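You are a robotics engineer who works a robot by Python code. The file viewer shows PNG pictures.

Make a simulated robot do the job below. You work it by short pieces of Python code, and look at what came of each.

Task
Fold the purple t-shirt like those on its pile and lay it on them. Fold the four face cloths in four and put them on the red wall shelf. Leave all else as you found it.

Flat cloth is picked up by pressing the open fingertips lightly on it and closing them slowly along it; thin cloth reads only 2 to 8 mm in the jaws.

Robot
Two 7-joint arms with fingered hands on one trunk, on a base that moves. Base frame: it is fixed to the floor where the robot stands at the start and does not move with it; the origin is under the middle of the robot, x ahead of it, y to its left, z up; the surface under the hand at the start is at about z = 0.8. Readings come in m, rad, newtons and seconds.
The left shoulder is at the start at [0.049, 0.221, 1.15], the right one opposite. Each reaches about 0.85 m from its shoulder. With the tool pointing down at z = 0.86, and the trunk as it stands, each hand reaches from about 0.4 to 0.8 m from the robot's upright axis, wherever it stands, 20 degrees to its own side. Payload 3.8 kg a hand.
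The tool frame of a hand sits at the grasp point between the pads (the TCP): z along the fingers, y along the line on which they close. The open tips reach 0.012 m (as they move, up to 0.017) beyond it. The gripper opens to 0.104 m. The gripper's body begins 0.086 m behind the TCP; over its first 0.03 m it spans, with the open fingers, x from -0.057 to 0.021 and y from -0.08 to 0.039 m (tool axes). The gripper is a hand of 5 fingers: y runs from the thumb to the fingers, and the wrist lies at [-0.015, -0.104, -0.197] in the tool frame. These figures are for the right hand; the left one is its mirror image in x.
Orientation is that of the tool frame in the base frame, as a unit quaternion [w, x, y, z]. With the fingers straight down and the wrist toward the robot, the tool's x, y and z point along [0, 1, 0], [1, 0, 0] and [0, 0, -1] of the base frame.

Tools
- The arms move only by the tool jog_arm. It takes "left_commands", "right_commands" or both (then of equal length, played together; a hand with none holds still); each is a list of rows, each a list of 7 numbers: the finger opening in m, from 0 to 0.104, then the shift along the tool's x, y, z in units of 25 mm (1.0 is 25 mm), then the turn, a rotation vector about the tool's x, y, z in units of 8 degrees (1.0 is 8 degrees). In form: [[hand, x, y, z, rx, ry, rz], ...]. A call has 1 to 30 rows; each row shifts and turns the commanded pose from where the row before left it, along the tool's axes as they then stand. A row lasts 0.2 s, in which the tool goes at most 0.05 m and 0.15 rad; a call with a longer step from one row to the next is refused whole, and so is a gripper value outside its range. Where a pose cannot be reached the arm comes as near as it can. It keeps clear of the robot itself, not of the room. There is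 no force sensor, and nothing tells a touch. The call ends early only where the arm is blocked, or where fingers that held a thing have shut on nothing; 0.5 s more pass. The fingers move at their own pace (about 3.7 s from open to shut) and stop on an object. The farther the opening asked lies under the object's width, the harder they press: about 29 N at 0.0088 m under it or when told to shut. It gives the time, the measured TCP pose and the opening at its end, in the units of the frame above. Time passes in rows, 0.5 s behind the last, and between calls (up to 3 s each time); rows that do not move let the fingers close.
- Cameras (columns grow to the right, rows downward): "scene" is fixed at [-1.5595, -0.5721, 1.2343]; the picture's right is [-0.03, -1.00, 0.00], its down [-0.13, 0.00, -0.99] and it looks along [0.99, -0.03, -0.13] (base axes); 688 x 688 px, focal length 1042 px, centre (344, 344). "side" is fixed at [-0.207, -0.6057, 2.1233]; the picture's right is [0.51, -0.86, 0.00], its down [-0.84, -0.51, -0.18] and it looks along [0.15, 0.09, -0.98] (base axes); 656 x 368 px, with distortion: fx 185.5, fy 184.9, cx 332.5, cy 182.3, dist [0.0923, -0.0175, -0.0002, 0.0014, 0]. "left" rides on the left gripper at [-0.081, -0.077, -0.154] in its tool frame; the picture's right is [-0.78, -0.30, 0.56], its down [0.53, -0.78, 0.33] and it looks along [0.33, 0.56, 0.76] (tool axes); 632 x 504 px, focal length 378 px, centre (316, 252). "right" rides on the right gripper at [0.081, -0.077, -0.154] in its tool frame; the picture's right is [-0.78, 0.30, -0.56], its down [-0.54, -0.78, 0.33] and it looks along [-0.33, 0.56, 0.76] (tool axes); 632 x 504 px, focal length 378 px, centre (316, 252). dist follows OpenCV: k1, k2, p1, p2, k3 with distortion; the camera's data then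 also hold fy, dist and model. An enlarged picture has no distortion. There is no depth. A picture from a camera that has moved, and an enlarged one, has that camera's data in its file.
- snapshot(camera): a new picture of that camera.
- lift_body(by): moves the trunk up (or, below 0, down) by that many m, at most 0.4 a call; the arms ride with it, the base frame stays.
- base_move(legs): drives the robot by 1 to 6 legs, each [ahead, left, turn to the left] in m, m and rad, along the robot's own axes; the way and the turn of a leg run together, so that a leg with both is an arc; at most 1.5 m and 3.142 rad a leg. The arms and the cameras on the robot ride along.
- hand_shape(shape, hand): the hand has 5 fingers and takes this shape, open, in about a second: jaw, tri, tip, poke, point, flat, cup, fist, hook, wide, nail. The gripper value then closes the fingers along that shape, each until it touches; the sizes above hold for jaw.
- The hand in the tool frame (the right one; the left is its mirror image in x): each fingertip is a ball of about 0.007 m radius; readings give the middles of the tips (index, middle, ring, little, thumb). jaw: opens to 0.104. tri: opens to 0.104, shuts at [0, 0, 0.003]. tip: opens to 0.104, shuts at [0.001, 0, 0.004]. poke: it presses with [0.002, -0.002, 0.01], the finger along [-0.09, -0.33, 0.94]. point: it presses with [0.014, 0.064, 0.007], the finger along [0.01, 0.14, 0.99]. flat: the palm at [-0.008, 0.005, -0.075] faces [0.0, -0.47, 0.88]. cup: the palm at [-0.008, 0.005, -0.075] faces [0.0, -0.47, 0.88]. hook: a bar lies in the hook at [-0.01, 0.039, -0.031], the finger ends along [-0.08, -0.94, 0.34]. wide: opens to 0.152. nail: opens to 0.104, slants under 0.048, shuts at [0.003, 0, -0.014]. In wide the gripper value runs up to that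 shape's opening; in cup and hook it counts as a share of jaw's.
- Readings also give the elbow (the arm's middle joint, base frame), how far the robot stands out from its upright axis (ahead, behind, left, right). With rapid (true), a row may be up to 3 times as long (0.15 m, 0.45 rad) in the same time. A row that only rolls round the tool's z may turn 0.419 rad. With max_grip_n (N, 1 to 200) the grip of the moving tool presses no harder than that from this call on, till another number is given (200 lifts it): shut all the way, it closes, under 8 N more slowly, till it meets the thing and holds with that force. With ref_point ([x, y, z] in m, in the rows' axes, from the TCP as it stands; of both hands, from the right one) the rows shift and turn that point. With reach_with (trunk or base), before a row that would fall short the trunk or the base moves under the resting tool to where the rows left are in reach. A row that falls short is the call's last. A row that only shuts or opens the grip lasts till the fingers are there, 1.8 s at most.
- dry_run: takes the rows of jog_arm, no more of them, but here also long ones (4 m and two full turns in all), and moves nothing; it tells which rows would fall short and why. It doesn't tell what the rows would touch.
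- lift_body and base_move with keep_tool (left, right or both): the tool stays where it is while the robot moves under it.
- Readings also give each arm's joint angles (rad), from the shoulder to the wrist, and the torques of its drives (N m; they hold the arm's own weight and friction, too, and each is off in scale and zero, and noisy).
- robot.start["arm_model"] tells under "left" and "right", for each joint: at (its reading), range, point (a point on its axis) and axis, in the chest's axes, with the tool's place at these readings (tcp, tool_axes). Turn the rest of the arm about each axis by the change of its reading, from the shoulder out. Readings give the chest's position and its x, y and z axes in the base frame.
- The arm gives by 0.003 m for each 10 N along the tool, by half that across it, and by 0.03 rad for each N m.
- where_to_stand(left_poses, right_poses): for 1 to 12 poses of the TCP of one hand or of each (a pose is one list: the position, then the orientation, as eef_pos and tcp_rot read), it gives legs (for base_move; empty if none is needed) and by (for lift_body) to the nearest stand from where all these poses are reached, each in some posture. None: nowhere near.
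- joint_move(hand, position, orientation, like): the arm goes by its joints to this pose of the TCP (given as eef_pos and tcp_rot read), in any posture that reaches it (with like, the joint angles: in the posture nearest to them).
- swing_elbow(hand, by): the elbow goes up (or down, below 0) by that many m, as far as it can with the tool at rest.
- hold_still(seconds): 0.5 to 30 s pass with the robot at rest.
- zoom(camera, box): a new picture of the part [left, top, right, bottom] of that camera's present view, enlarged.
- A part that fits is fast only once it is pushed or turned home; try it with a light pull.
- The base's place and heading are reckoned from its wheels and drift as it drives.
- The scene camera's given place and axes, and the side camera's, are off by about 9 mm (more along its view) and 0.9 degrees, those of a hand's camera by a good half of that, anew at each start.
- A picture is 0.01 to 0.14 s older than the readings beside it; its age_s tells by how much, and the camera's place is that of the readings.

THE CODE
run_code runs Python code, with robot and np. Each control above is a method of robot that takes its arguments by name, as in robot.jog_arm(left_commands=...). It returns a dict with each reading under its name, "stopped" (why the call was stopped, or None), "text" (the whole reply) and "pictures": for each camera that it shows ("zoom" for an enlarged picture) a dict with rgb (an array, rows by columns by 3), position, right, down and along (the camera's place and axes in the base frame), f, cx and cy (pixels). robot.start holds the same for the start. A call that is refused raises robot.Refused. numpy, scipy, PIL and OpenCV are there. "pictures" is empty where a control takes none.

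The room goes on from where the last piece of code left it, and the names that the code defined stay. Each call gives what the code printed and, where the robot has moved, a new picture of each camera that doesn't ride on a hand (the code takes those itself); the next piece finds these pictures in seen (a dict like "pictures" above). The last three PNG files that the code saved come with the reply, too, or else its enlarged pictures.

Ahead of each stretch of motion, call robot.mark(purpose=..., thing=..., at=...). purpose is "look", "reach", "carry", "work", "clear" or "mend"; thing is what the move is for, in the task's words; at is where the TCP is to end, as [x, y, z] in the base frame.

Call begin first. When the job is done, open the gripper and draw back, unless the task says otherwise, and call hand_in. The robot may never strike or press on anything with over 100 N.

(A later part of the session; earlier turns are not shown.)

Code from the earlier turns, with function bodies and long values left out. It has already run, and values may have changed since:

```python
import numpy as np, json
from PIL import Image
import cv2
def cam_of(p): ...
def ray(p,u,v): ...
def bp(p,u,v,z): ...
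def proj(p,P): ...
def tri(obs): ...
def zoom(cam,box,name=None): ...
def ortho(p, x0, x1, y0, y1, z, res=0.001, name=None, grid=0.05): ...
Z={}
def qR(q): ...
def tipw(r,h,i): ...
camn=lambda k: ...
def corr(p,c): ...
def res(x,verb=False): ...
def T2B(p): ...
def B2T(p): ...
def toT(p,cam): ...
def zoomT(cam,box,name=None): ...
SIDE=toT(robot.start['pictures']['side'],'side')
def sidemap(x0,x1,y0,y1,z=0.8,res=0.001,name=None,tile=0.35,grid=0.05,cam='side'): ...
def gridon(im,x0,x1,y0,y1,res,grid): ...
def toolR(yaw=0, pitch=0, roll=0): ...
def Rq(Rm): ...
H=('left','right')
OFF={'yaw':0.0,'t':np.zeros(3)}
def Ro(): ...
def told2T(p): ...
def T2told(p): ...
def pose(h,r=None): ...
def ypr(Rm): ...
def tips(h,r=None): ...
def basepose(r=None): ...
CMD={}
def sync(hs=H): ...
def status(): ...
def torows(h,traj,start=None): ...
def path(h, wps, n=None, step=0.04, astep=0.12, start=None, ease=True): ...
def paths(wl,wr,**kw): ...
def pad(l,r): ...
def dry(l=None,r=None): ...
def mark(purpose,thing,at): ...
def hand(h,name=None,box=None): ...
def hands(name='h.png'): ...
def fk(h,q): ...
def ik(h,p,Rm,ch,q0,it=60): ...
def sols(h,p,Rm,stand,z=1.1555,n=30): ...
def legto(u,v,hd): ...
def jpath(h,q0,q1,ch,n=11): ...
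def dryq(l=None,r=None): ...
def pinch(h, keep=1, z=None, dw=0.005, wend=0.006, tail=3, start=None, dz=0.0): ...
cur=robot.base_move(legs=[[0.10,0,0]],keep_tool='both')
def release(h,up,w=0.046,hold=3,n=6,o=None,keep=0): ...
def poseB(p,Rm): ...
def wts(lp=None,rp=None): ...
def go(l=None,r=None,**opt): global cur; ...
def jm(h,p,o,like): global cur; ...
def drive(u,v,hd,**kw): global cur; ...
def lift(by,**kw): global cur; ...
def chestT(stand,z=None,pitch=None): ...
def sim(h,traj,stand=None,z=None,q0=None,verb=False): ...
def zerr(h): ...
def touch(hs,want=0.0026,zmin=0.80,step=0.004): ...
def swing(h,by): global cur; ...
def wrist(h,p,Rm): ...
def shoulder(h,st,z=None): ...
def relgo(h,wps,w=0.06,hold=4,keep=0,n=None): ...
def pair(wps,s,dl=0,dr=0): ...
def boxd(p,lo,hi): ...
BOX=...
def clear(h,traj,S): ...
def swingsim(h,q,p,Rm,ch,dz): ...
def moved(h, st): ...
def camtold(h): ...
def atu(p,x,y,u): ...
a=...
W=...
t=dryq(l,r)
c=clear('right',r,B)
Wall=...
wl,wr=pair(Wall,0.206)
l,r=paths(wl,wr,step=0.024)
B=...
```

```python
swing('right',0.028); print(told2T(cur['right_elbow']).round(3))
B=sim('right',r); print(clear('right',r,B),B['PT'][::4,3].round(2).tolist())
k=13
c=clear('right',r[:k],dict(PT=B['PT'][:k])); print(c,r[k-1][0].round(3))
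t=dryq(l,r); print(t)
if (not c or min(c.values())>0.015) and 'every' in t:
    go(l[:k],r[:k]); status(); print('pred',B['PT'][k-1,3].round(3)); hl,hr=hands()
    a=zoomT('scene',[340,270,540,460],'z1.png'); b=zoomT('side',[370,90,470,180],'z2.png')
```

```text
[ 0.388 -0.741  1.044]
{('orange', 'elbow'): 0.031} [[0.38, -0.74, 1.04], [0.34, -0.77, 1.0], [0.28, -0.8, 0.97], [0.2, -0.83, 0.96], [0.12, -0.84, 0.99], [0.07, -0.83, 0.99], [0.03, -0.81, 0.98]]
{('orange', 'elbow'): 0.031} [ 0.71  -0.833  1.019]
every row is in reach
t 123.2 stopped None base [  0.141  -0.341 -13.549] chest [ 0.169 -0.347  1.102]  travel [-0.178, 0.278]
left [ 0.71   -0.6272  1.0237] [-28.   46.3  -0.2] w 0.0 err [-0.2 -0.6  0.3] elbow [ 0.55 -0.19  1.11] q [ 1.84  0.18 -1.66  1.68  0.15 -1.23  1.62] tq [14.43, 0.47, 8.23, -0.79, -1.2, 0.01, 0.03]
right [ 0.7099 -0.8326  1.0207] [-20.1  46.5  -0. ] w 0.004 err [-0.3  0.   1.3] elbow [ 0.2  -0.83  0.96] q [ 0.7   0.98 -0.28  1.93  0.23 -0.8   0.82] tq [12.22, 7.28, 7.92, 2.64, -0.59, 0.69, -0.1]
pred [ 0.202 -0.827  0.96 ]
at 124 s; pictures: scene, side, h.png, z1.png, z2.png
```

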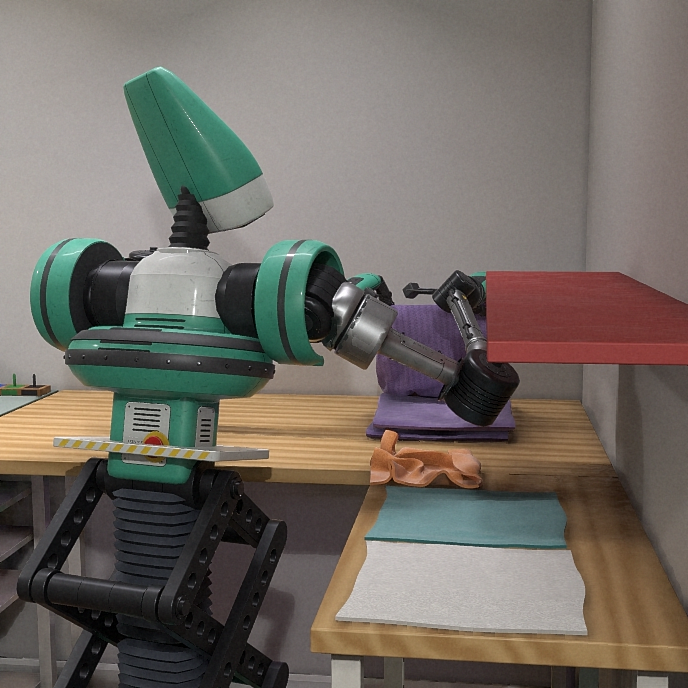

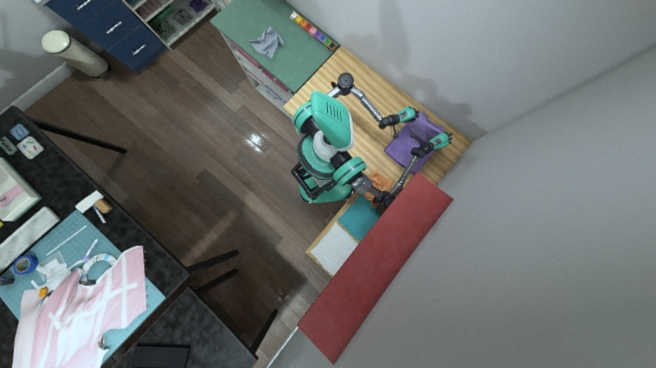

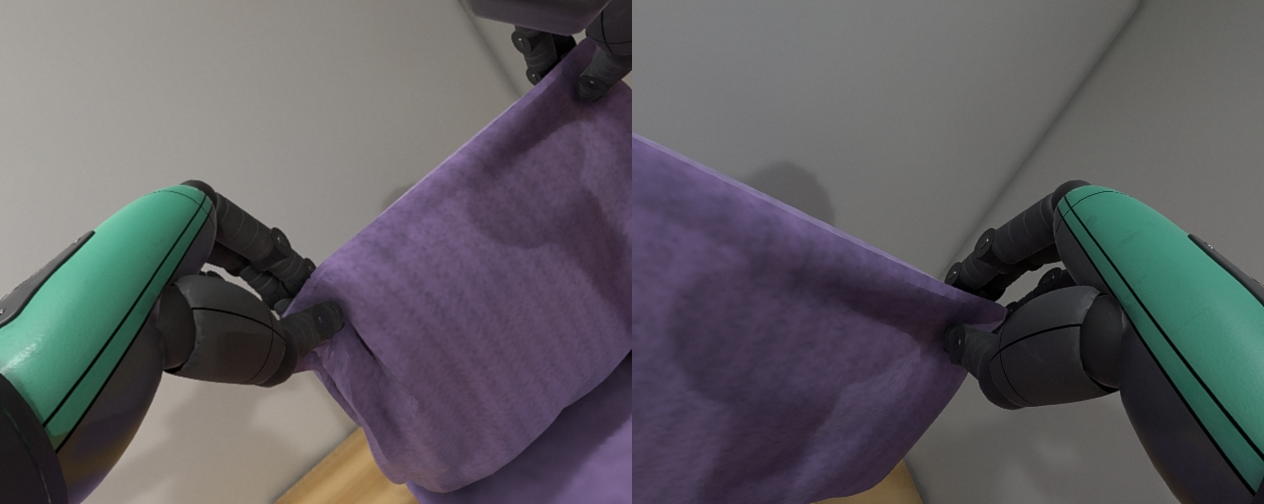

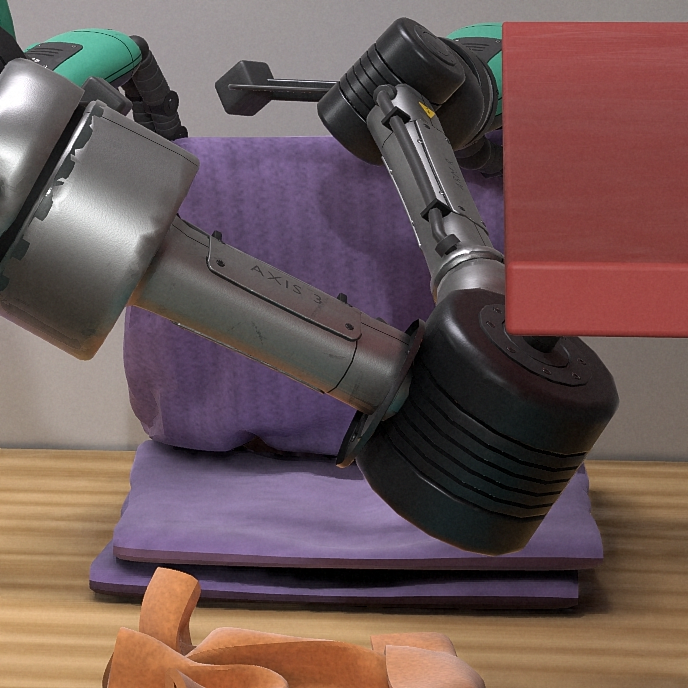

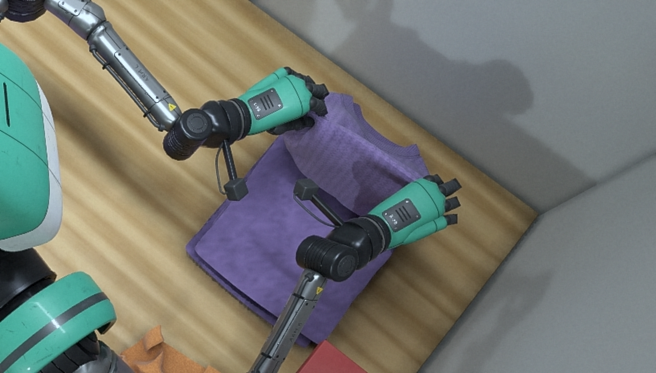

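```python
print(bp(b,349,96,0.83).round(3),bp(b,417,146,0.83).round(3))
l2,r2=l[k:],r[k:]
B=sim('right',r2); c=clear('right',r2,B); print(c,B['PT'][::3,3].round(2).tolist())
if (not c or min(c.values())>0.015):
    go(l2,r2); status(); hl,hr=hands()
    a=zoomT('scene',[340,330,540,460],'z1.png')
    _=sidemap(0.4,1.0,-1.0,-0.5,res=0.0007,name='o1.png',tile=0.6,z=0.84)
```

```text
[ 0.928 -0.659  0.83 ] [ 0.929 -0.808  0.83 ]
{('orange', 'elbow'): 0.033} [[0.18, -0.83, 0.96], [0.12, -0.84, 0.98], [0.08, -0.83, 0.99], [0.05, -0.82, 0.98], [0.03, -0.81, 0.97]]
t 126.6 stopped None base [  0.141  -0.341 -13.549] chest [ 0.168 -0.347  1.103]  travel [-0.178, 0.278]
left [ 0.5334 -0.6378  0.8632] [-20.   27.4  -0.2] w 0.0 err [ 0.4 -0.8  1.2] elbow [ 0.5  -0.26  0.98] q [ 1.36 -0.1  -1.61  1.74  0.04 -1.74  1.57] tq [9.75, -4.44, 6.3, 2.61, -0.58, 0.24, -0.01]
right [ 0.5334 -0.843   0.8596] [-20.   27.2   0.1] w 0.004 err [0.4 0.  1.6] elbow [ 0.03 -0.81  0.97] q [-0.5   1.03  0.54  2.26  0.44 -0.69  0.77] tq [3.49, 7.45, 6.55, 2.08, -0.48, 0.24, -0.09]
at 127 s; pictures: scene, side, h.png, z1.png, o1.png
```

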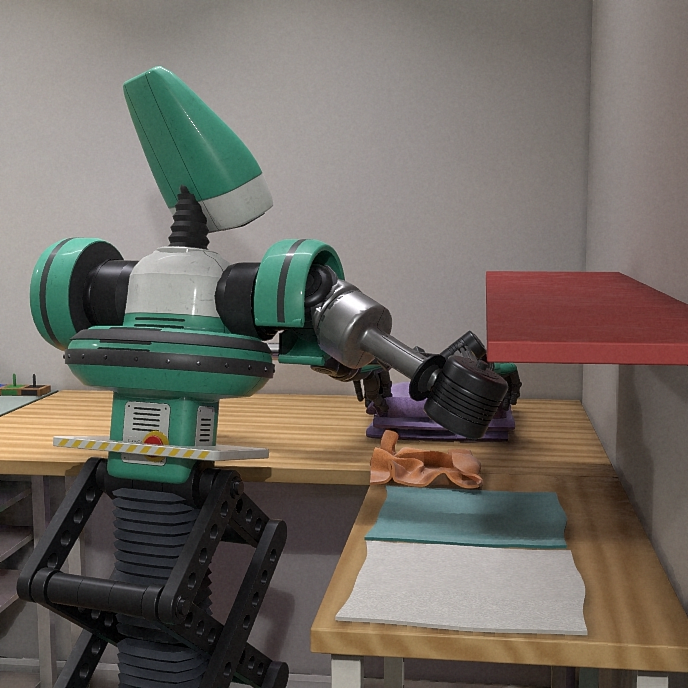

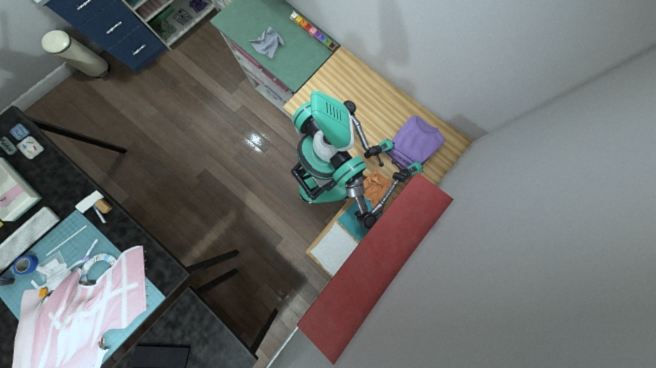

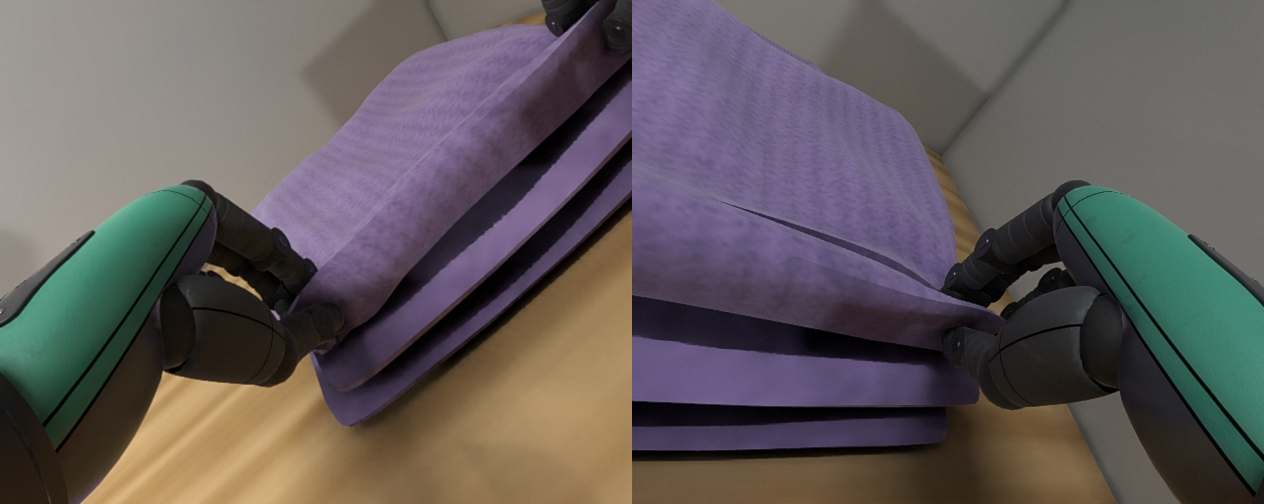

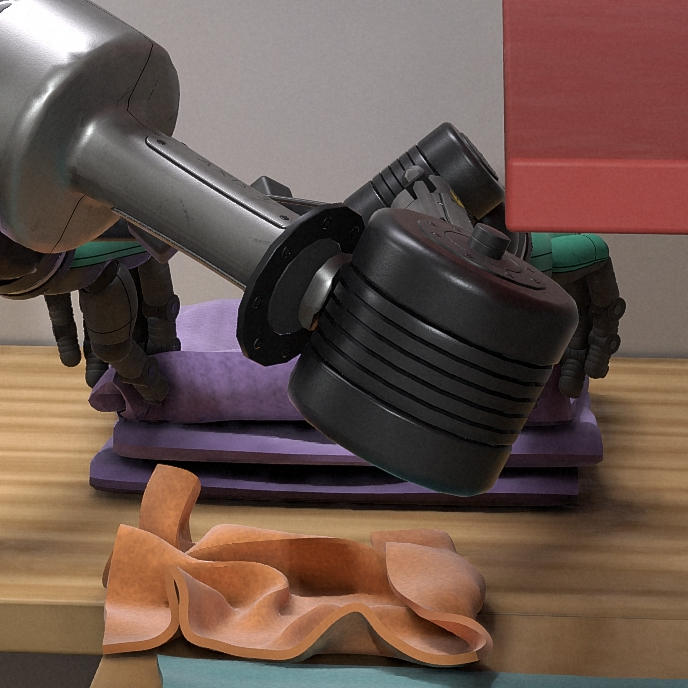

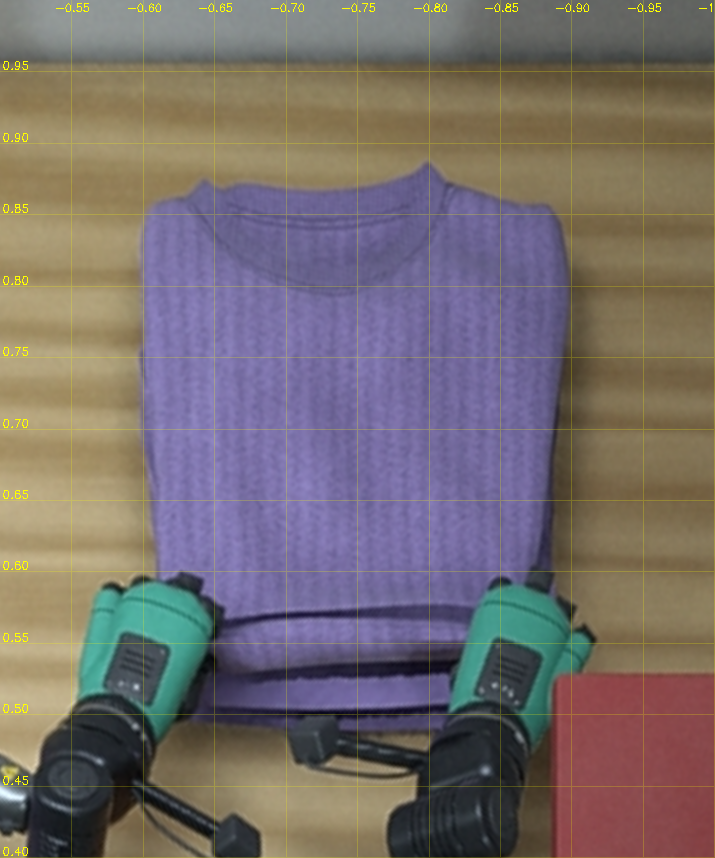

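```python
wl,wr=pair([((0.517,-0.743,0.859),0,38,None,(-18,-16))],0.208); l,r=path('left',wl,n=4),path('right',wr,n=4)
def openup(h,start,w,n,d):
    p,Rm,_=start; return [(p+np.array(d)*(i+1)/n,Rm,w) for i in range(n)]
l+=openup('left',l[-1],0.046,6,(-0.012,0.002,0.004)); r+=openup('right',r[-1],0.046,6,(-0.012,0.0,0.004))
l+=path('left',[((0.475,-0.625,0.875),None,None),((0.47,-0.58,0.93),(-25,25,0),None)],start=list(l[-1]),n=6)
r+=path('right',[((0.485,-0.85,0.872),None,None),((0.485,-0.86,0.905),(-20,38,0),None)],start=list(r[-1]),n=6)
B=sim('right',r); c=clear('right',r,B); print(c,B['dmin'],B['PT'][::4,3].round(2).tolist()); A=sim('left',l); print(clear('left',l,A),A['dmin'])
t=dryq(l,r); print(t)
if (not c or min(c.values())>0.012) and 'every' in t:
    go(l[:4],r[:4]); mark('clear','purple t-shirt',(0.485,-0.86,0.905)); go(l[4:],r[4:]); status(); hl,hr=hands()
    _=sidemap(0.4,1.0,-1.0,-0.5,res=0.0007,name='o1.png',tile=0.6,z=0.85)
```

```text
{('orange', 'palm'): 0.029} 0.28761417526677 [[0.02, -0.8, 0.97], [-0.01, -0.77, 0.95], [-0.02, -0.76, 0.95], [-0.04, -0.75, 0.97]]
{('table', 'upper'): 0.0, ('table', 'elbow'): -0.013, ('table', 'fore'): 0.025} 0.3560973813013421
every row is in reach
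t 134.2 stopped None base [  0.141  -0.341 -13.663] chest [ 0.167 -0.347  1.103]  travel [-0.178, 0.278]
left [ 0.469  -0.5806  0.931 ] [-25.   25.2   0. ] w 0.0471 err [-1.  -0.6  1. ] elbow [ 0.5  -0.24  0.97] q [ 1.32 -0.03 -1.47  2.12  0.05 -1.98  1.4 ] tq [9.36, -3.58, 6.95, 2.69, -0.92, 0.26, -0.11]
right [ 0.4845 -0.86    0.9055] [-20.   37.9  -0. ] w 0.0462 err [-0.5 -0.   0.5] elbow [-0.04 -0.76  0.98] q [-0.77  0.81  0.84  2.38  0.45 -0.47  0.67] tq [1.44, 5.06, 6.95, 3.07, -0.36, 1.01, -0.05]
at 134 s; pictures: scene, side, h.png, o1.png
```

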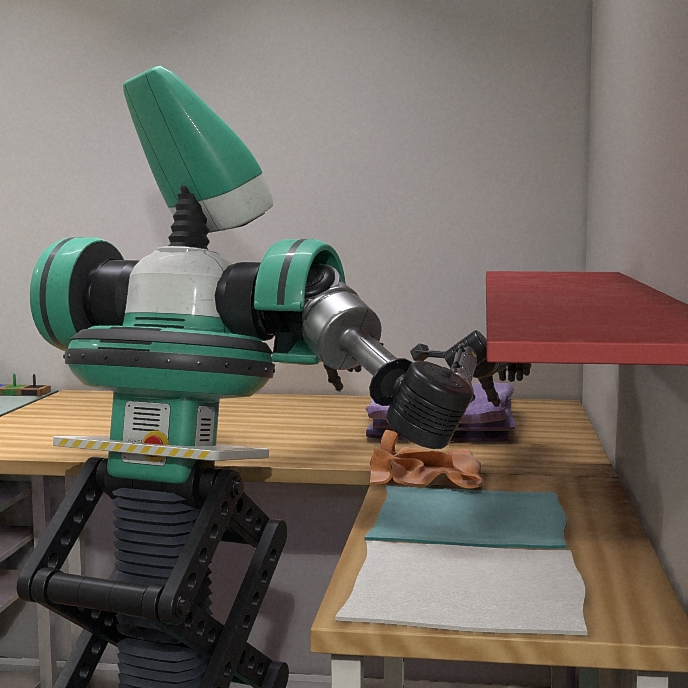

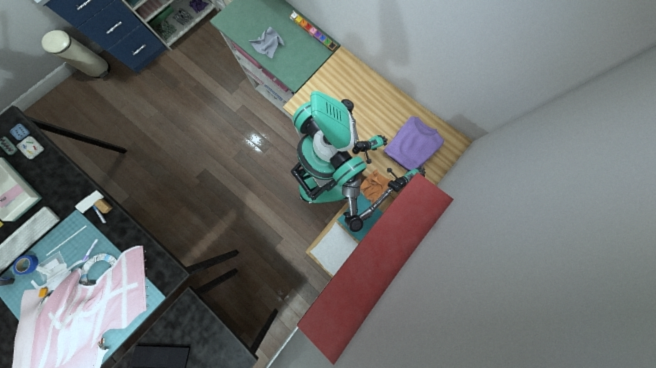

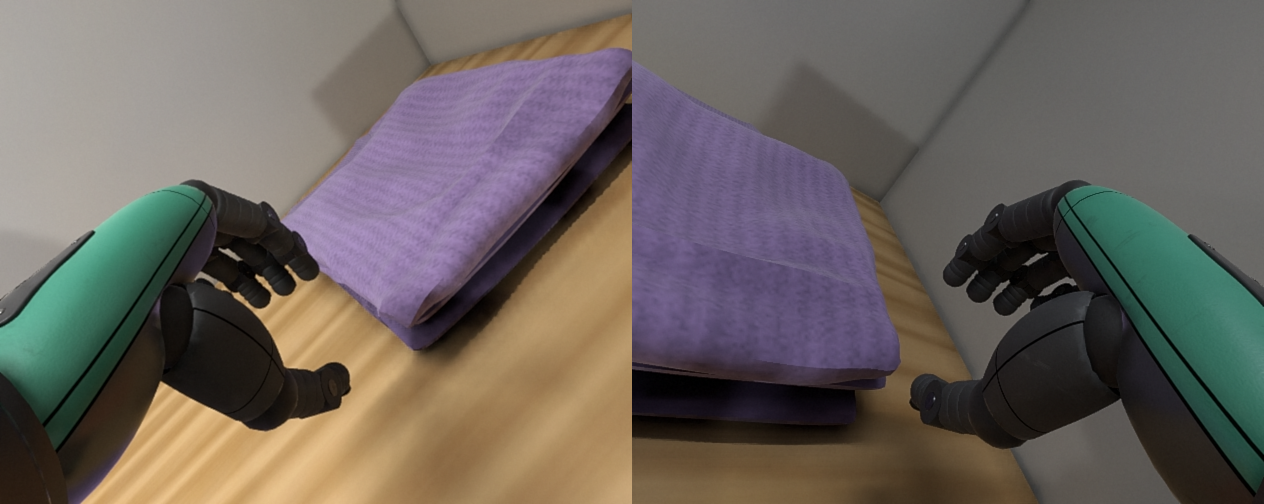

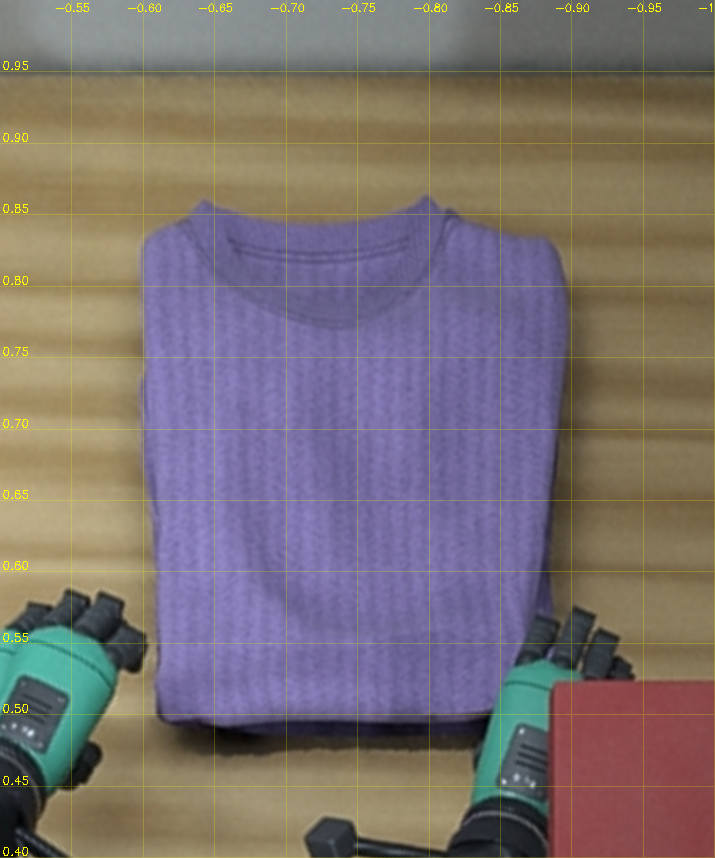

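```python
def sweep(st,n=6):
    out={}
    b=basepose()
    for s in np.linspace(0,1,n):
        s_=b+(np.array(st)-b)*s
        for h in H:
            m=moved(h,s_); S_=sim(h,[m],s_)
            for k,v in clear(h,[m],S_).items(): out[(h,)+k]=min(v,out.get((h,)+k,1))
    return out
c=sweep((-0.08,-0.26,-30)); print(c)
if not c or min(c.values())>0.012:
    mark('reach','orange face cloth',(0.18,-0.66,0.82))
    drive(-0.08,-0.26,-30); status(); hl,hr=hands()
    so=zoomT('scene',[355,385,520,500],'z1.png')
    _=sidemap(0.05,0.5,-0.92,-0.55,res=0.0005,name='o1.png',tile=0.6,z=0.81,grid=0.02)
```

```text
{}
t 136.4 stopped None base [ -0.087  -0.259 -29.534] chest [-0.061 -0.273  1.103]  travel [-0.178, 0.278]
left [ 0.1664 -0.5804  0.9311] [-40.9  25.3  -0. ] w 0.0471 err [0. 0. 0.] elbow [ 0.29 -0.26  0.97] q [ 1.31 -0.03 -1.47  2.12  0.05 -1.98  1.4 ] tq [9.63, -2.9, 6.6, 2.2, -1.02, 0.25, 0.04]
right [ 0.1047 -0.8536  0.9068] [-35.8  38.   -0.1] w 0.0462 err [0. 0. 0.] elbow [-0.37 -0.61  0.98] q [-0.77  0.81  0.84  2.38  0.46 -0.47  0.67] tq [0.81, 5.25, 6.86, 3.19, -0.35, 0.95, -0.06]
at 136 s; pictures: scene, side, h.png, z1.png, o1.png
```

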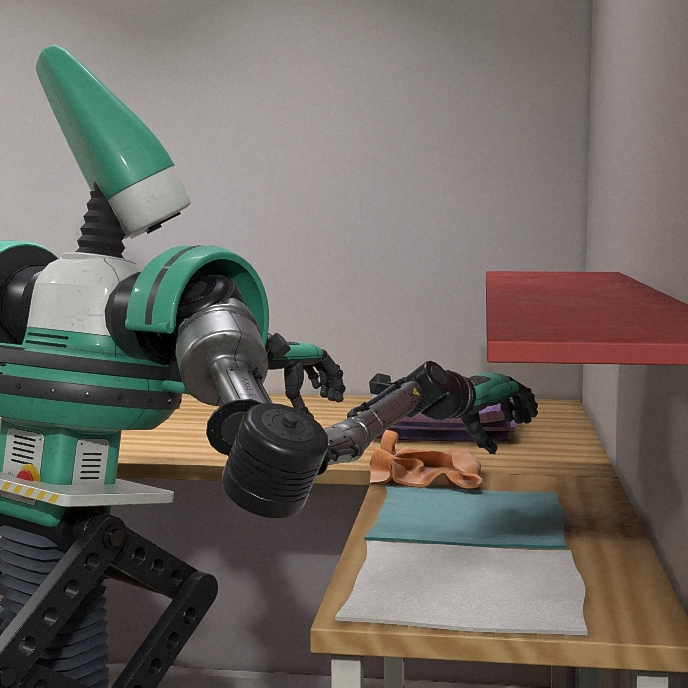

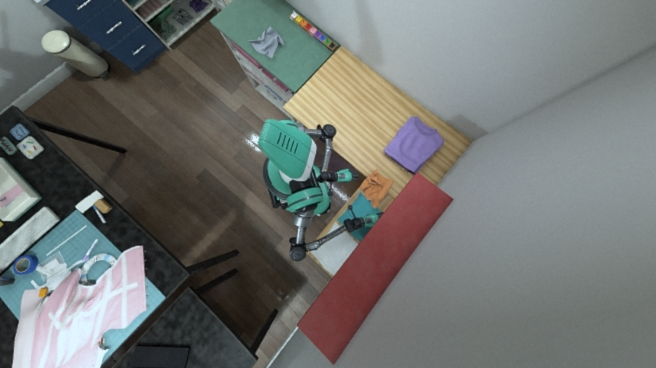

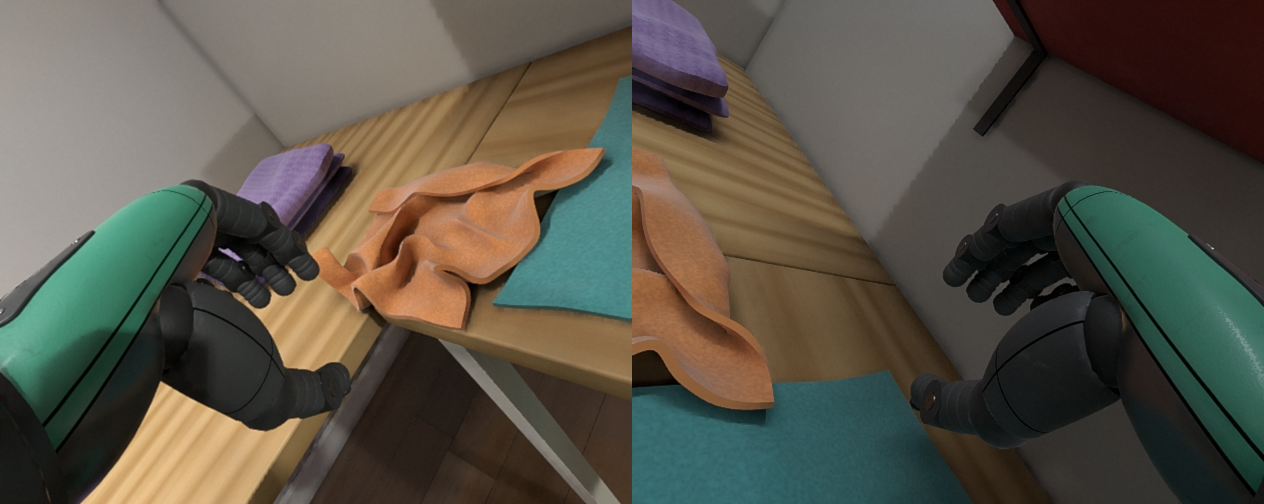

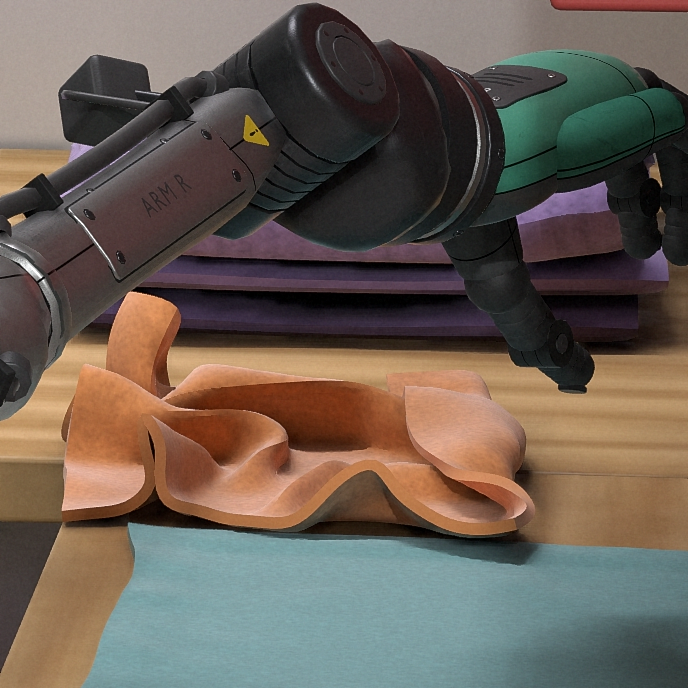

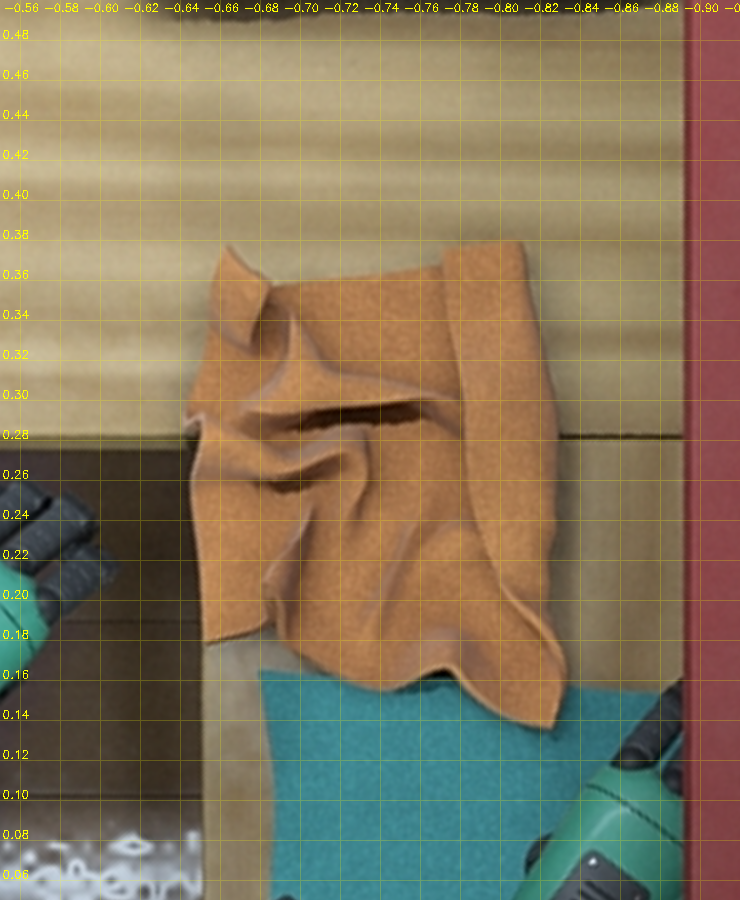

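```python
zl=hand('left','z1.png',[295,200,535,360])
def sideray_pt(u,v,z): return proj(SIDE,np.array([u,v,z]))
def o2(x,y,x1=0.5,y1=-0.55,res=0.0005,z=0.81):
    uv=proj(SIDE,np.array([x1-y*res,y1-x*res,z])); return (SIDE,uv[0],uv[1])
print('A',tri([(so,131,293),o2(228,246)]))
print('A2',tri([(so,178,308),o2(268,285)]))
print('B',tri([(so,62,512),o2(206,641)]))
print('teal',tri([(so,127,523),o2(259,671)]), bp(hl,495,303,0.803))
print('B hand',bp(hl,465,328,0.803))
print('ridge B',tri([(so,150,415),o2(268,590)]))
print('ridge AB',tri([(so,85,366),o2(190,482)]))
```

```text
A (array([ 0.36292716, -0.66341705,  0.84895349]), [array([-0.6, -0.2]), array([0., 0.])])
A2 (array([ 0.34486201, -0.68386836,  0.84682932]), [array([-3. , -0.1]), array([0.1, 0.1])])
B (array([ 0.18133413, -0.65366033,  0.80189186]), [array([-1.6, -0.2]), array([0.1, 0. ])])
teal (array([ 0.16611382, -0.6802131 ,  0.80246496]), [array([-1.4, -0.2]), array([0.1, 0. ])]) [ 0.17607808 -0.67911176  0.803     ]
B hand [ 0.18836837 -0.65311616  0.803     ]
ridge B (array([ 0.19911884, -0.68474389,  0.8363958 ]), [array([-4.5, -0. ]), array([0.2, 0.1])])
ridge AB (array([ 0.2507736 , -0.65029643,  0.84276939]), [array([-14. ,   0.2]), array([0.7, 0.4])])
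at 136 s; pictures: z1.png
```

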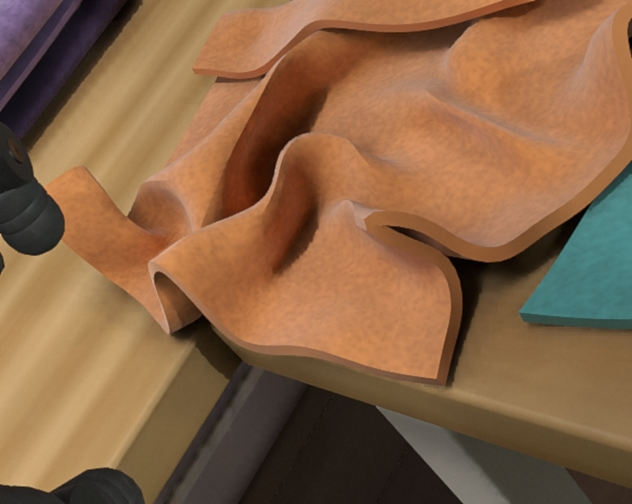

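```python
print('black table',[bp(SIDE,x,y,z).round(2).tolist() for x,y,z in [(190,272,0.76),(238,252,0),(238,272,0),(276,310,0),(257,357,0.76),(126,150,0),(15,105,0.76)]])
print('bin',bp(SIDE,105,70,0).round(2),'drawers',bp(SIDE,135,72,0).round(2),bp(SIDE,168,48,0).round(2))
BOX['orange']=([0.135,-0.835,0.8],[0.38,-0.645,0.85])
SC2=zoomT('scene',[320,480,610,660])
wc=[bp(toT(Z['sD'],'scene'),x,y,0.802).round(3) for x,y in [(82,524),(154,351),(622,373),(659,556),(149,342),(197,224),(587,240),(611,360)]]
print(np.array(wc))
STW=(-0.24,-0.165,-90); c=sweep(STW,8); print(c)
if not c or min(c.values())>0.012:
    mark('reach','white face cloth',(-0.14,-0.69,0.80))
    drive(*STW); status(); hl,hr=hands()
```

```text
black table [[-0.97, -0.16, 0.76], [-1.02, -0.12, 0.0], [-1.15, -0.26, 0.0], [-1.15, -0.81, 0.0], [-1.02, -0.83, 0.76], [-1.02, 1.59, 0.0], [-0.96, 1.62, 0.76]]
bin [-0.52  2.52  0.  ] drawers [-0.32  2.26  0.  ] [0.16 2.24 0.  ]
[[-0.371 -0.678  0.802]
 [-0.112 -0.683  0.802]
 [-0.12  -0.946  0.802]
 [-0.376 -0.942  0.802]
 [-0.096 -0.678  0.802]
 [ 0.167 -0.681  0.802]
 [ 0.156 -0.945  0.802]
 [-0.098 -0.942  0.802]]
{}
t 139.6 stopped None base [ -0.238  -0.17  -89.351] chest [-0.237 -0.196  1.103]  travel [-0.178, 0.278]
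left [-0.3908 -0.5456  0.9303] [-101.1   25.3    0. ] w 0.0471 err [0. 0. 0.] elbow [-0.05 -0.5   0.97] q [ 1.31 -0.03 -1.47  2.12  0.05 -1.98  1.4 ] tq [9.52, -3.47, 6.71, 2.44, -0.9, 0.31, -0.03]
right [-0.659  -0.6272  0.9058] [-96.   37.9   0. ] w 0.0462 err [0. 0. 0.] elbow [-0.69 -0.1   0.98] q [-0.77  0.81  0.84  2.38  0.46 -0.47  0.67] tq [1.54, 5.94, 7.17, 3.34, -0.31, 0.82, -0.04]
at 140 s; pictures: scene, side, h.png
```

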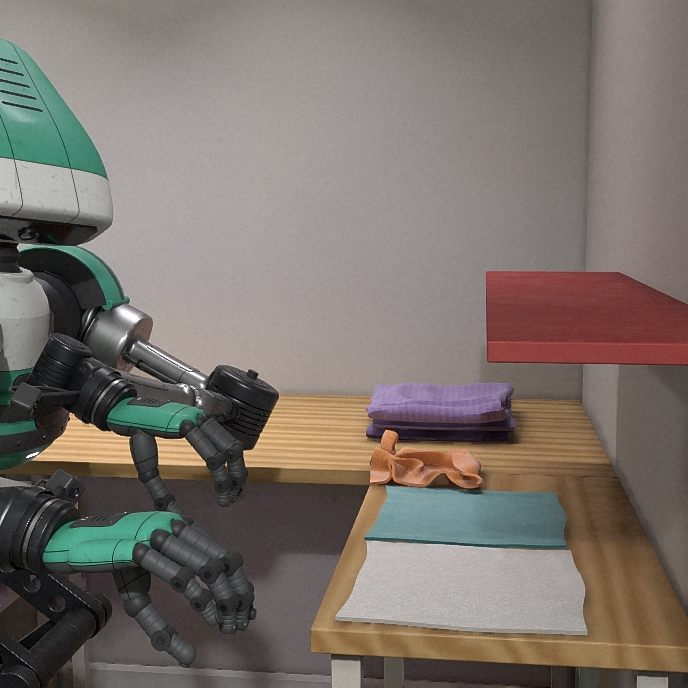

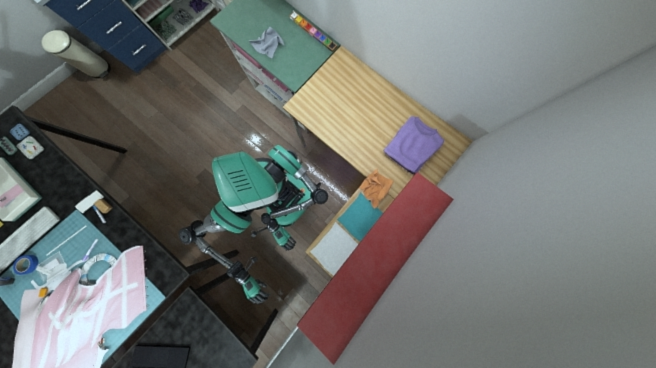

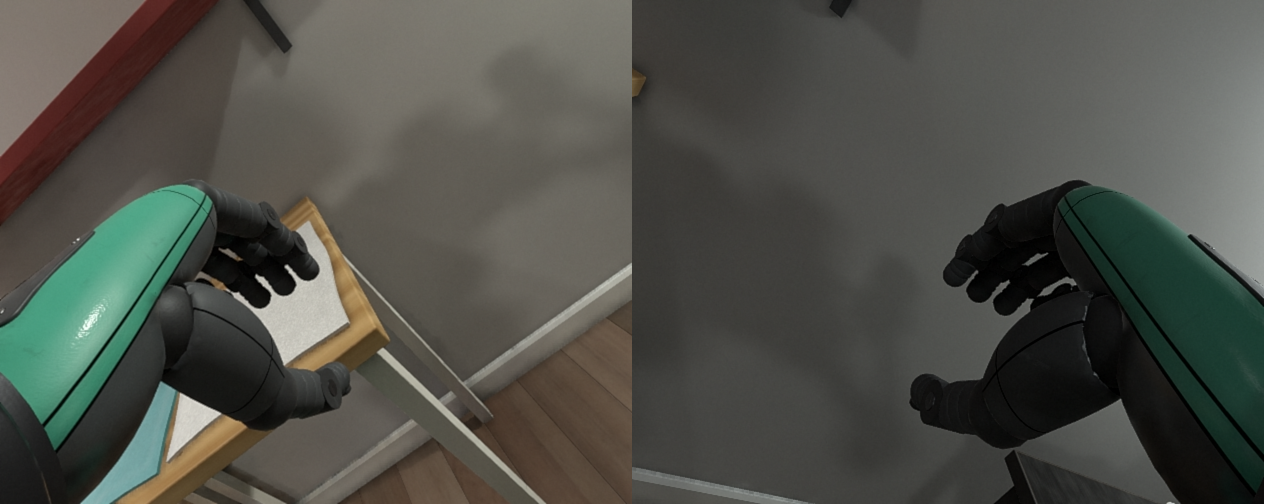

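```python
for px,true in [((349,322),wc[0]),((167,460),wc[1]),((308,221),wc[3]),((159,472),wc[4])]:
    print(bp(hl,*px,0.804).round(3),true)
def fing(h,F,o,w):
    # TCP pose that puts the index/middle tips' mean centre at F
    Rm=toolR(*o); return (np.array(F,float)-Rm@np.array([0.0,0.007+w/2,0.0038]),Rm,w)
UL,UR=-0.141,-0.346
oL,oR=(-99,42,0),(-81,42,0)
pl=fing('left',(UL,-0.708,0.84),oL,0.09); pr=fing('right',(UR,-0.708,0.84),oR,0.09); print(pl[0],pr[0])
wl=[((-0.24,-0.60,0.885),(-100,34,0),0.09),(pl[0],pl[1],0.09)]
wr=[((-0.47,-0.635,0.875),(-86,41,0),0.09),(pr[0],pr[1],0.09)]
l,r=paths(wl,wr)
def check(l,r,lim=0.012,dry=True):
    ok=True
    for h,tr in (('left',l),('right',r)):
        if tr:
            S_=sim(h,tr); c=clear(h,tr,S_); print(h,'e%.3f d%.2f-%.2f'%(S_['e'],S_['dmin'],S_['dmax']),c,'elbow',S_['PT'][-1,3].round(2),'q',S_['Q'][-1].round(2))
            if c and min(c.values())<lim: ok=False
    if dry:
        t=dryq(l,r); print(len(l or r),t); ok=ok and 'every' in t
    return ok
lf=path('left',[(fing('left',(UL,-0.657,0.812),oL,0)[0],None,0),((UL,-0.77,0.915),(-97,22,0),None),((UL,-0.885,0.825),(-95,0,0),None)],start=list(l[-1]),n=14)
rf=path('right',[(fing('right',(UR,-0.657,0.812),oR,0)[0],None,0),((UR,-0.77,0.915),(-83,22,0),None),((UR,-0.885,0.825),(-85,0,0),None)],start=list(r[-1]),n=14)
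check(l+lf,r+rf)
if check(l,r):
    go(l,r); status(); hl,hr=hands()
```

```text
[-0.36  -0.688  0.804] [-0.371 -0.678  0.802]
[-0.095 -0.695  0.804] [-0.112 -0.683  0.802]
[-0.362 -0.951  0.804] [-0.376 -0.942  0.802]
[-0.084 -0.687  0.804] [-0.096 -0.678  0.802]
[-0.13455705 -0.66732084  0.80802916] [-0.35244295 -0.66732084  0.80802916]
left e0.000 d0.27-0.56 {} elbow [ 0.07 -0.51  1.04] q [ 1.58  0.37 -1.46  1.07  0.98 -1.    0.73]
right e0.042 d0.26-0.56 {} elbow [-0.46 -0.48  0.93] q [ 1.07  0.03 -0.32  1.12  0.15 -1.32  0.21]
26 right hand would fall short: row 4, 5, 6 (row 4: joint 4 at its end (1 is at the shoulder); short by 0.012 m and 0.0 rad; another posture of the arm reaches the last pose
left e0.000 d0.27-0.34 {} elbow [ 0.21 -0.38  0.99] q [ 1.18  0.99 -1.72  2.26 -0.58 -1.19  1.78]
right e0.042 d0.26-0.31 {} elbow [-0.52 -0.16  0.82] q [-0.16  0.25 -0.28  2.28 -0.35 -0.54  0.47]
12 right hand would fall short: row 4, 5, 6 (row 4: joint 4 at its end (1 is at the shoulder); short by 0.012 m and 0.0 rad; the last pose is in reach with the trunk moved b
at 140 s; pictures: scene, side
```

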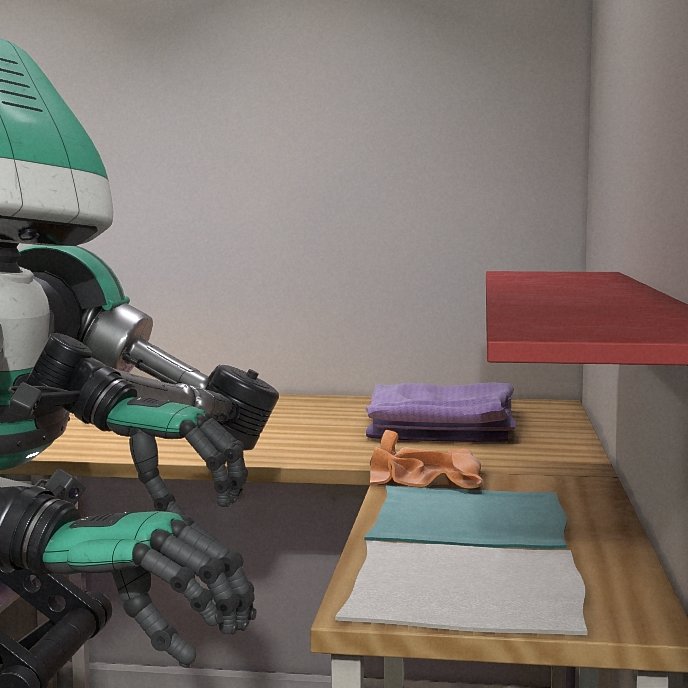

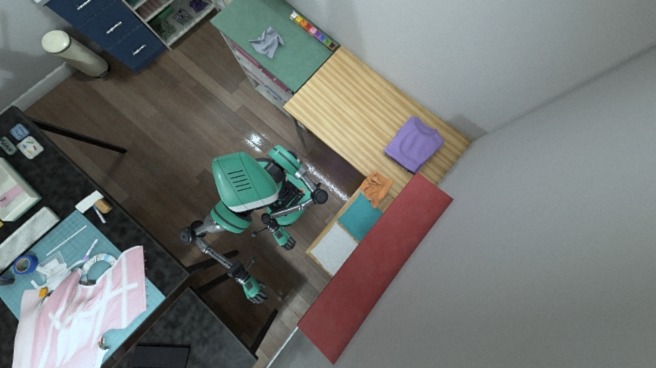

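```python
def shiftOFF(d):
    d=np.r_[d,0.0] if len(d)==2 else np.array(d); OFF['t']=OFF['t']+d
    for h in H: CMD[h][0]=CMD[h][0]+d
shiftOFF((-0.013,0.010))
wl=[((-0.25,-0.615,0.89),(-100,34,0),0.09),(pl[0],pl[1],0.09)]
wr=[((-0.53,-0.675,0.885),(-88,39,0),0.09),((-0.41,-0.675,0.85),(-83,41,0),0.09),(pr[0],pr[1],0.09)]
l,r=paths(wl,wr)
if check(l,r):
    go(l,r); status(); hl,hr=hands()
    a=zoomT('scene',[280,520,440,680],'z1.png')
    print(tips('left').round(3),tips('right').round(3))
```

```text
left e0.000 d0.28-0.35 {} elbow [ 0.21 -0.36  0.99] q [ 1.14  1.03 -1.66  2.24 -0.58 -1.12  1.78]
right e0.000 d0.28-0.32 {} elbow [-0.59 -0.2   0.83] q [-0.01  0.46 -0.44  2.25 -0.54 -0.66  0.83]
12 every row is in reach
t 143.2 stopped None base [ -0.251  -0.16  -89.351] chest [-0.25  -0.185  1.103]  travel [-0.178, 0.278]
left [-0.1347 -0.6657  0.8079] [-99.2  41.9   0.2] w 0.0896 err [-0.2  1.6 -0.1] elbow [ 0.21 -0.36  0.99] q [ 1.13  1.03 -1.66  2.25 -0.58 -1.12  1.77] tq [9.63, 3.14, 6.3, 3.8, -0.99, -0.21, -0.05]
right [-0.3528 -0.6678  0.8074] [-81.   42.2  -0.2] w 0.0915 err [-0.3 -0.5 -0.6] elbow [-0.59 -0.2   0.83] q [-0.    0.45 -0.44  2.24 -0.54 -0.66  0.83] tq [5.55, 0.82, 2.98, 7.28, -0.42, 0.72, -0.1]
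[[-0.147 -0.705  0.84 ]
 [-0.131 -0.709  0.839]
 [-0.114 -0.708  0.843]
 [-0.097 -0.699  0.855]
 [-0.13  -0.629  0.769]] [[-0.34  -0.708  0.84 ]
 [-0.357 -0.71   0.839]
 [-0.374 -0.711  0.842]
 [-0.39  -0.702  0.854]
 [-0.358 -0.631  0.77 ]]
at 143 s; pictures: scene, side, h.png, z1.png
```

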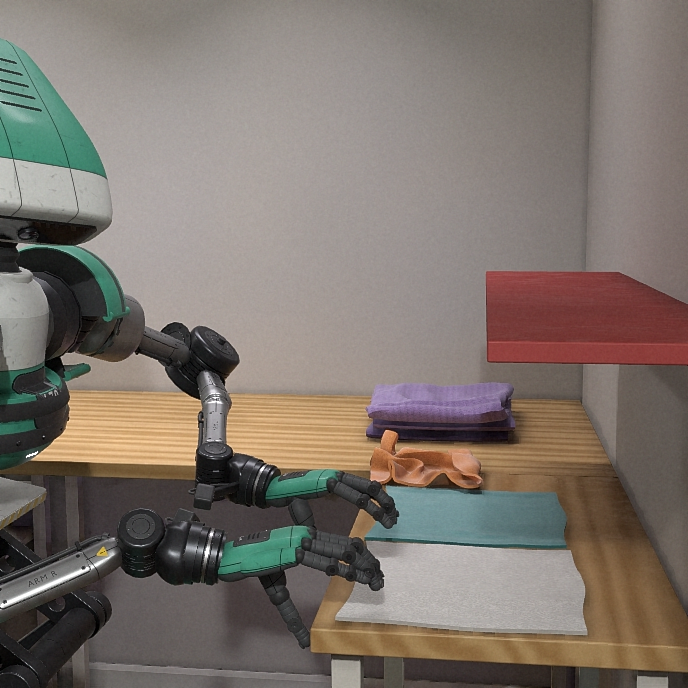

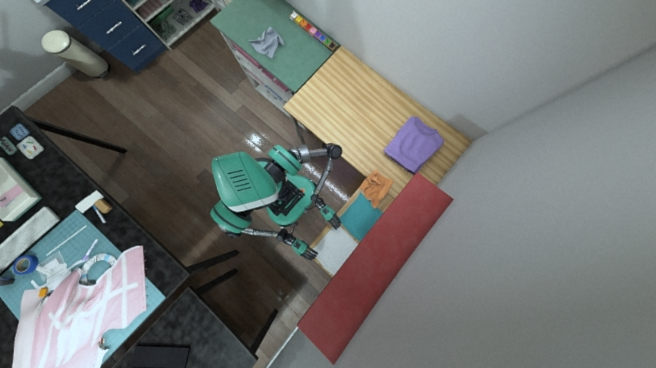

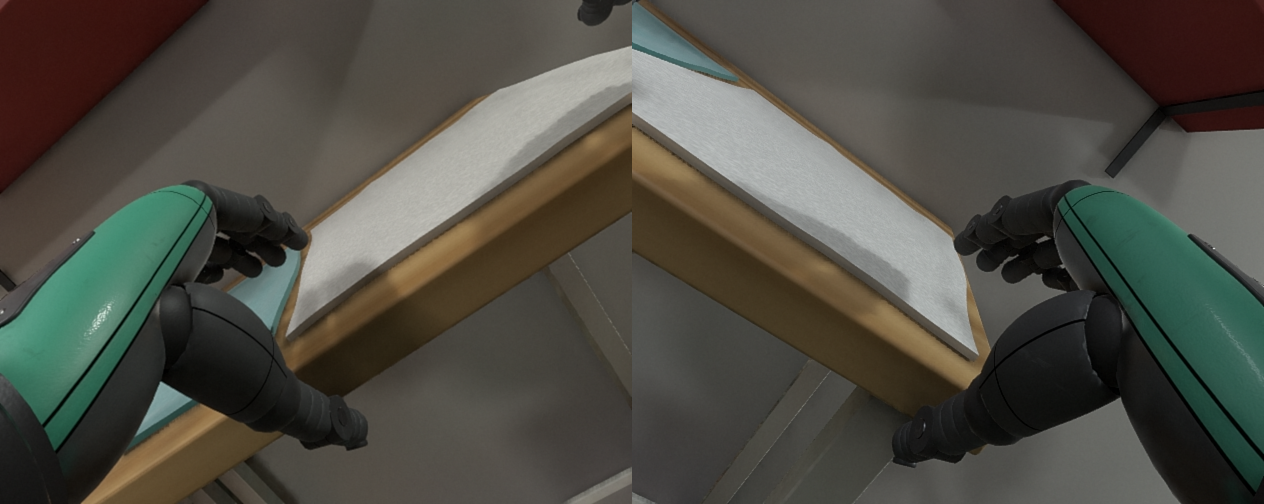

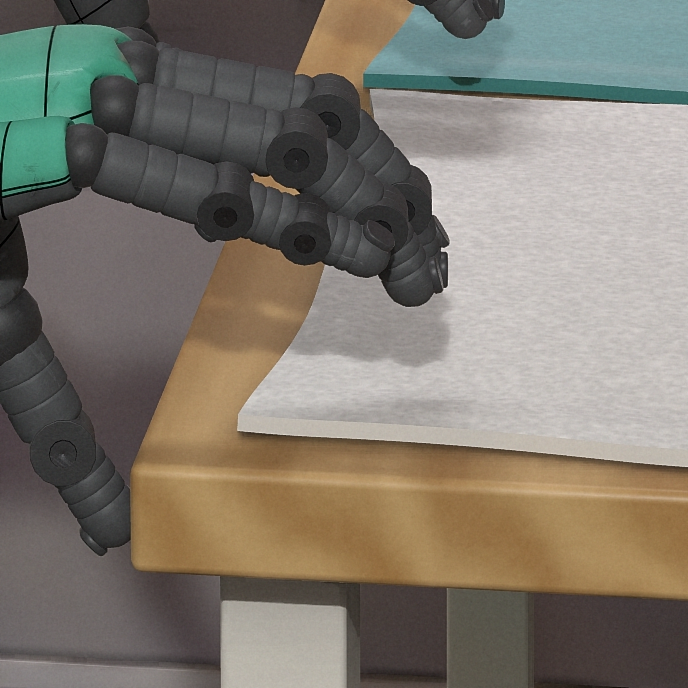

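```python
print('R thumb',atu(a,110,527,-0.358),'R ring',atu(a,410,283,-0.374))
print('L corner',bp(hl,286,335,0.806).round(3),bp(hl,286,335,0.802).round(3),'R corner',bp(hr,977-632,354,0.802).round(3))
print('tri L',tri([(hl,286,335),(a,372,91)]),'tri R',tri([(hr,977-632,354),(a,239,417)]))
print('far corners',tri([(hl,497,90),(toT(Z['sD'],'scene'),659,556)]),tri([(hr,752-632,90),(toT(Z['sD'],'scene'),622,373)]))
print('edge L',bp(hl,470,245,0.797).round(3),'edge R',bp(hr,150,262,0.797).round(3))
```

```text
R thumb [-0.358 -0.643  0.765] R ring [-0.374 -0.722  0.839]
L corner [-0.109 -0.684  0.806] [-0.105 -0.695  0.802] R corner [-0.385 -0.685  0.802]
tri L (array([-0.11041321, -0.68259725,  0.80384131]), [array([3.7, 2.6]), array([ 1.7, -8.4])]) tri R (array([-0.38164416, -0.67931021,  0.80504698]), [array([ 0.2, -1.5]), array([-1.9,  2.7])])
far corners (array([-0.37202015, -0.94312918,  0.80252978]), [array([1.7, 1. ]), array([ 1.3, -4.9])]) (array([-0.10338492, -0.94734118,  0.80068938]), [array([-0.8,  3.6]), array([ 0. , -7.3])])
edge L [-0.214 -0.663  0.797] edge R [-0.274 -0.656  0.797]
at 143 s; pictures: none, as the robot has not moved
```

```python
def overlay(p,name=None,hs=H,extra=()):
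    im=p['rgb'].copy()
    for h in hs:
        for i,t in enumerate(tips(h)):
            uv=proj(p,t); rad=0.007*p['f']/np.linalg.norm(t-p['position'])
            cv2.circle(im,(int(uv[0]),int(uv[1])),max(int(rad),2),(255,0,0) if h=='left' else (0,255,255),1)
    for t in extra:
        uv=proj(p,np.array(t)); cv2.drawMarker(im,(int(uv[0]),int(uv[1])),(255,255,0),cv2.MARKER_CROSS,8,1)
    if name: Image.fromarray(im).save(name)
    return im
a=zoomT('scene',[270,480,440,650]); overlay(a,'z1.png')
b=zoomT('side',[290,205,355,268]); overlay(b,'z2.png',extra=wc[:2])
```

```text
at 143 s; pictures: z1.png, z2.png
```

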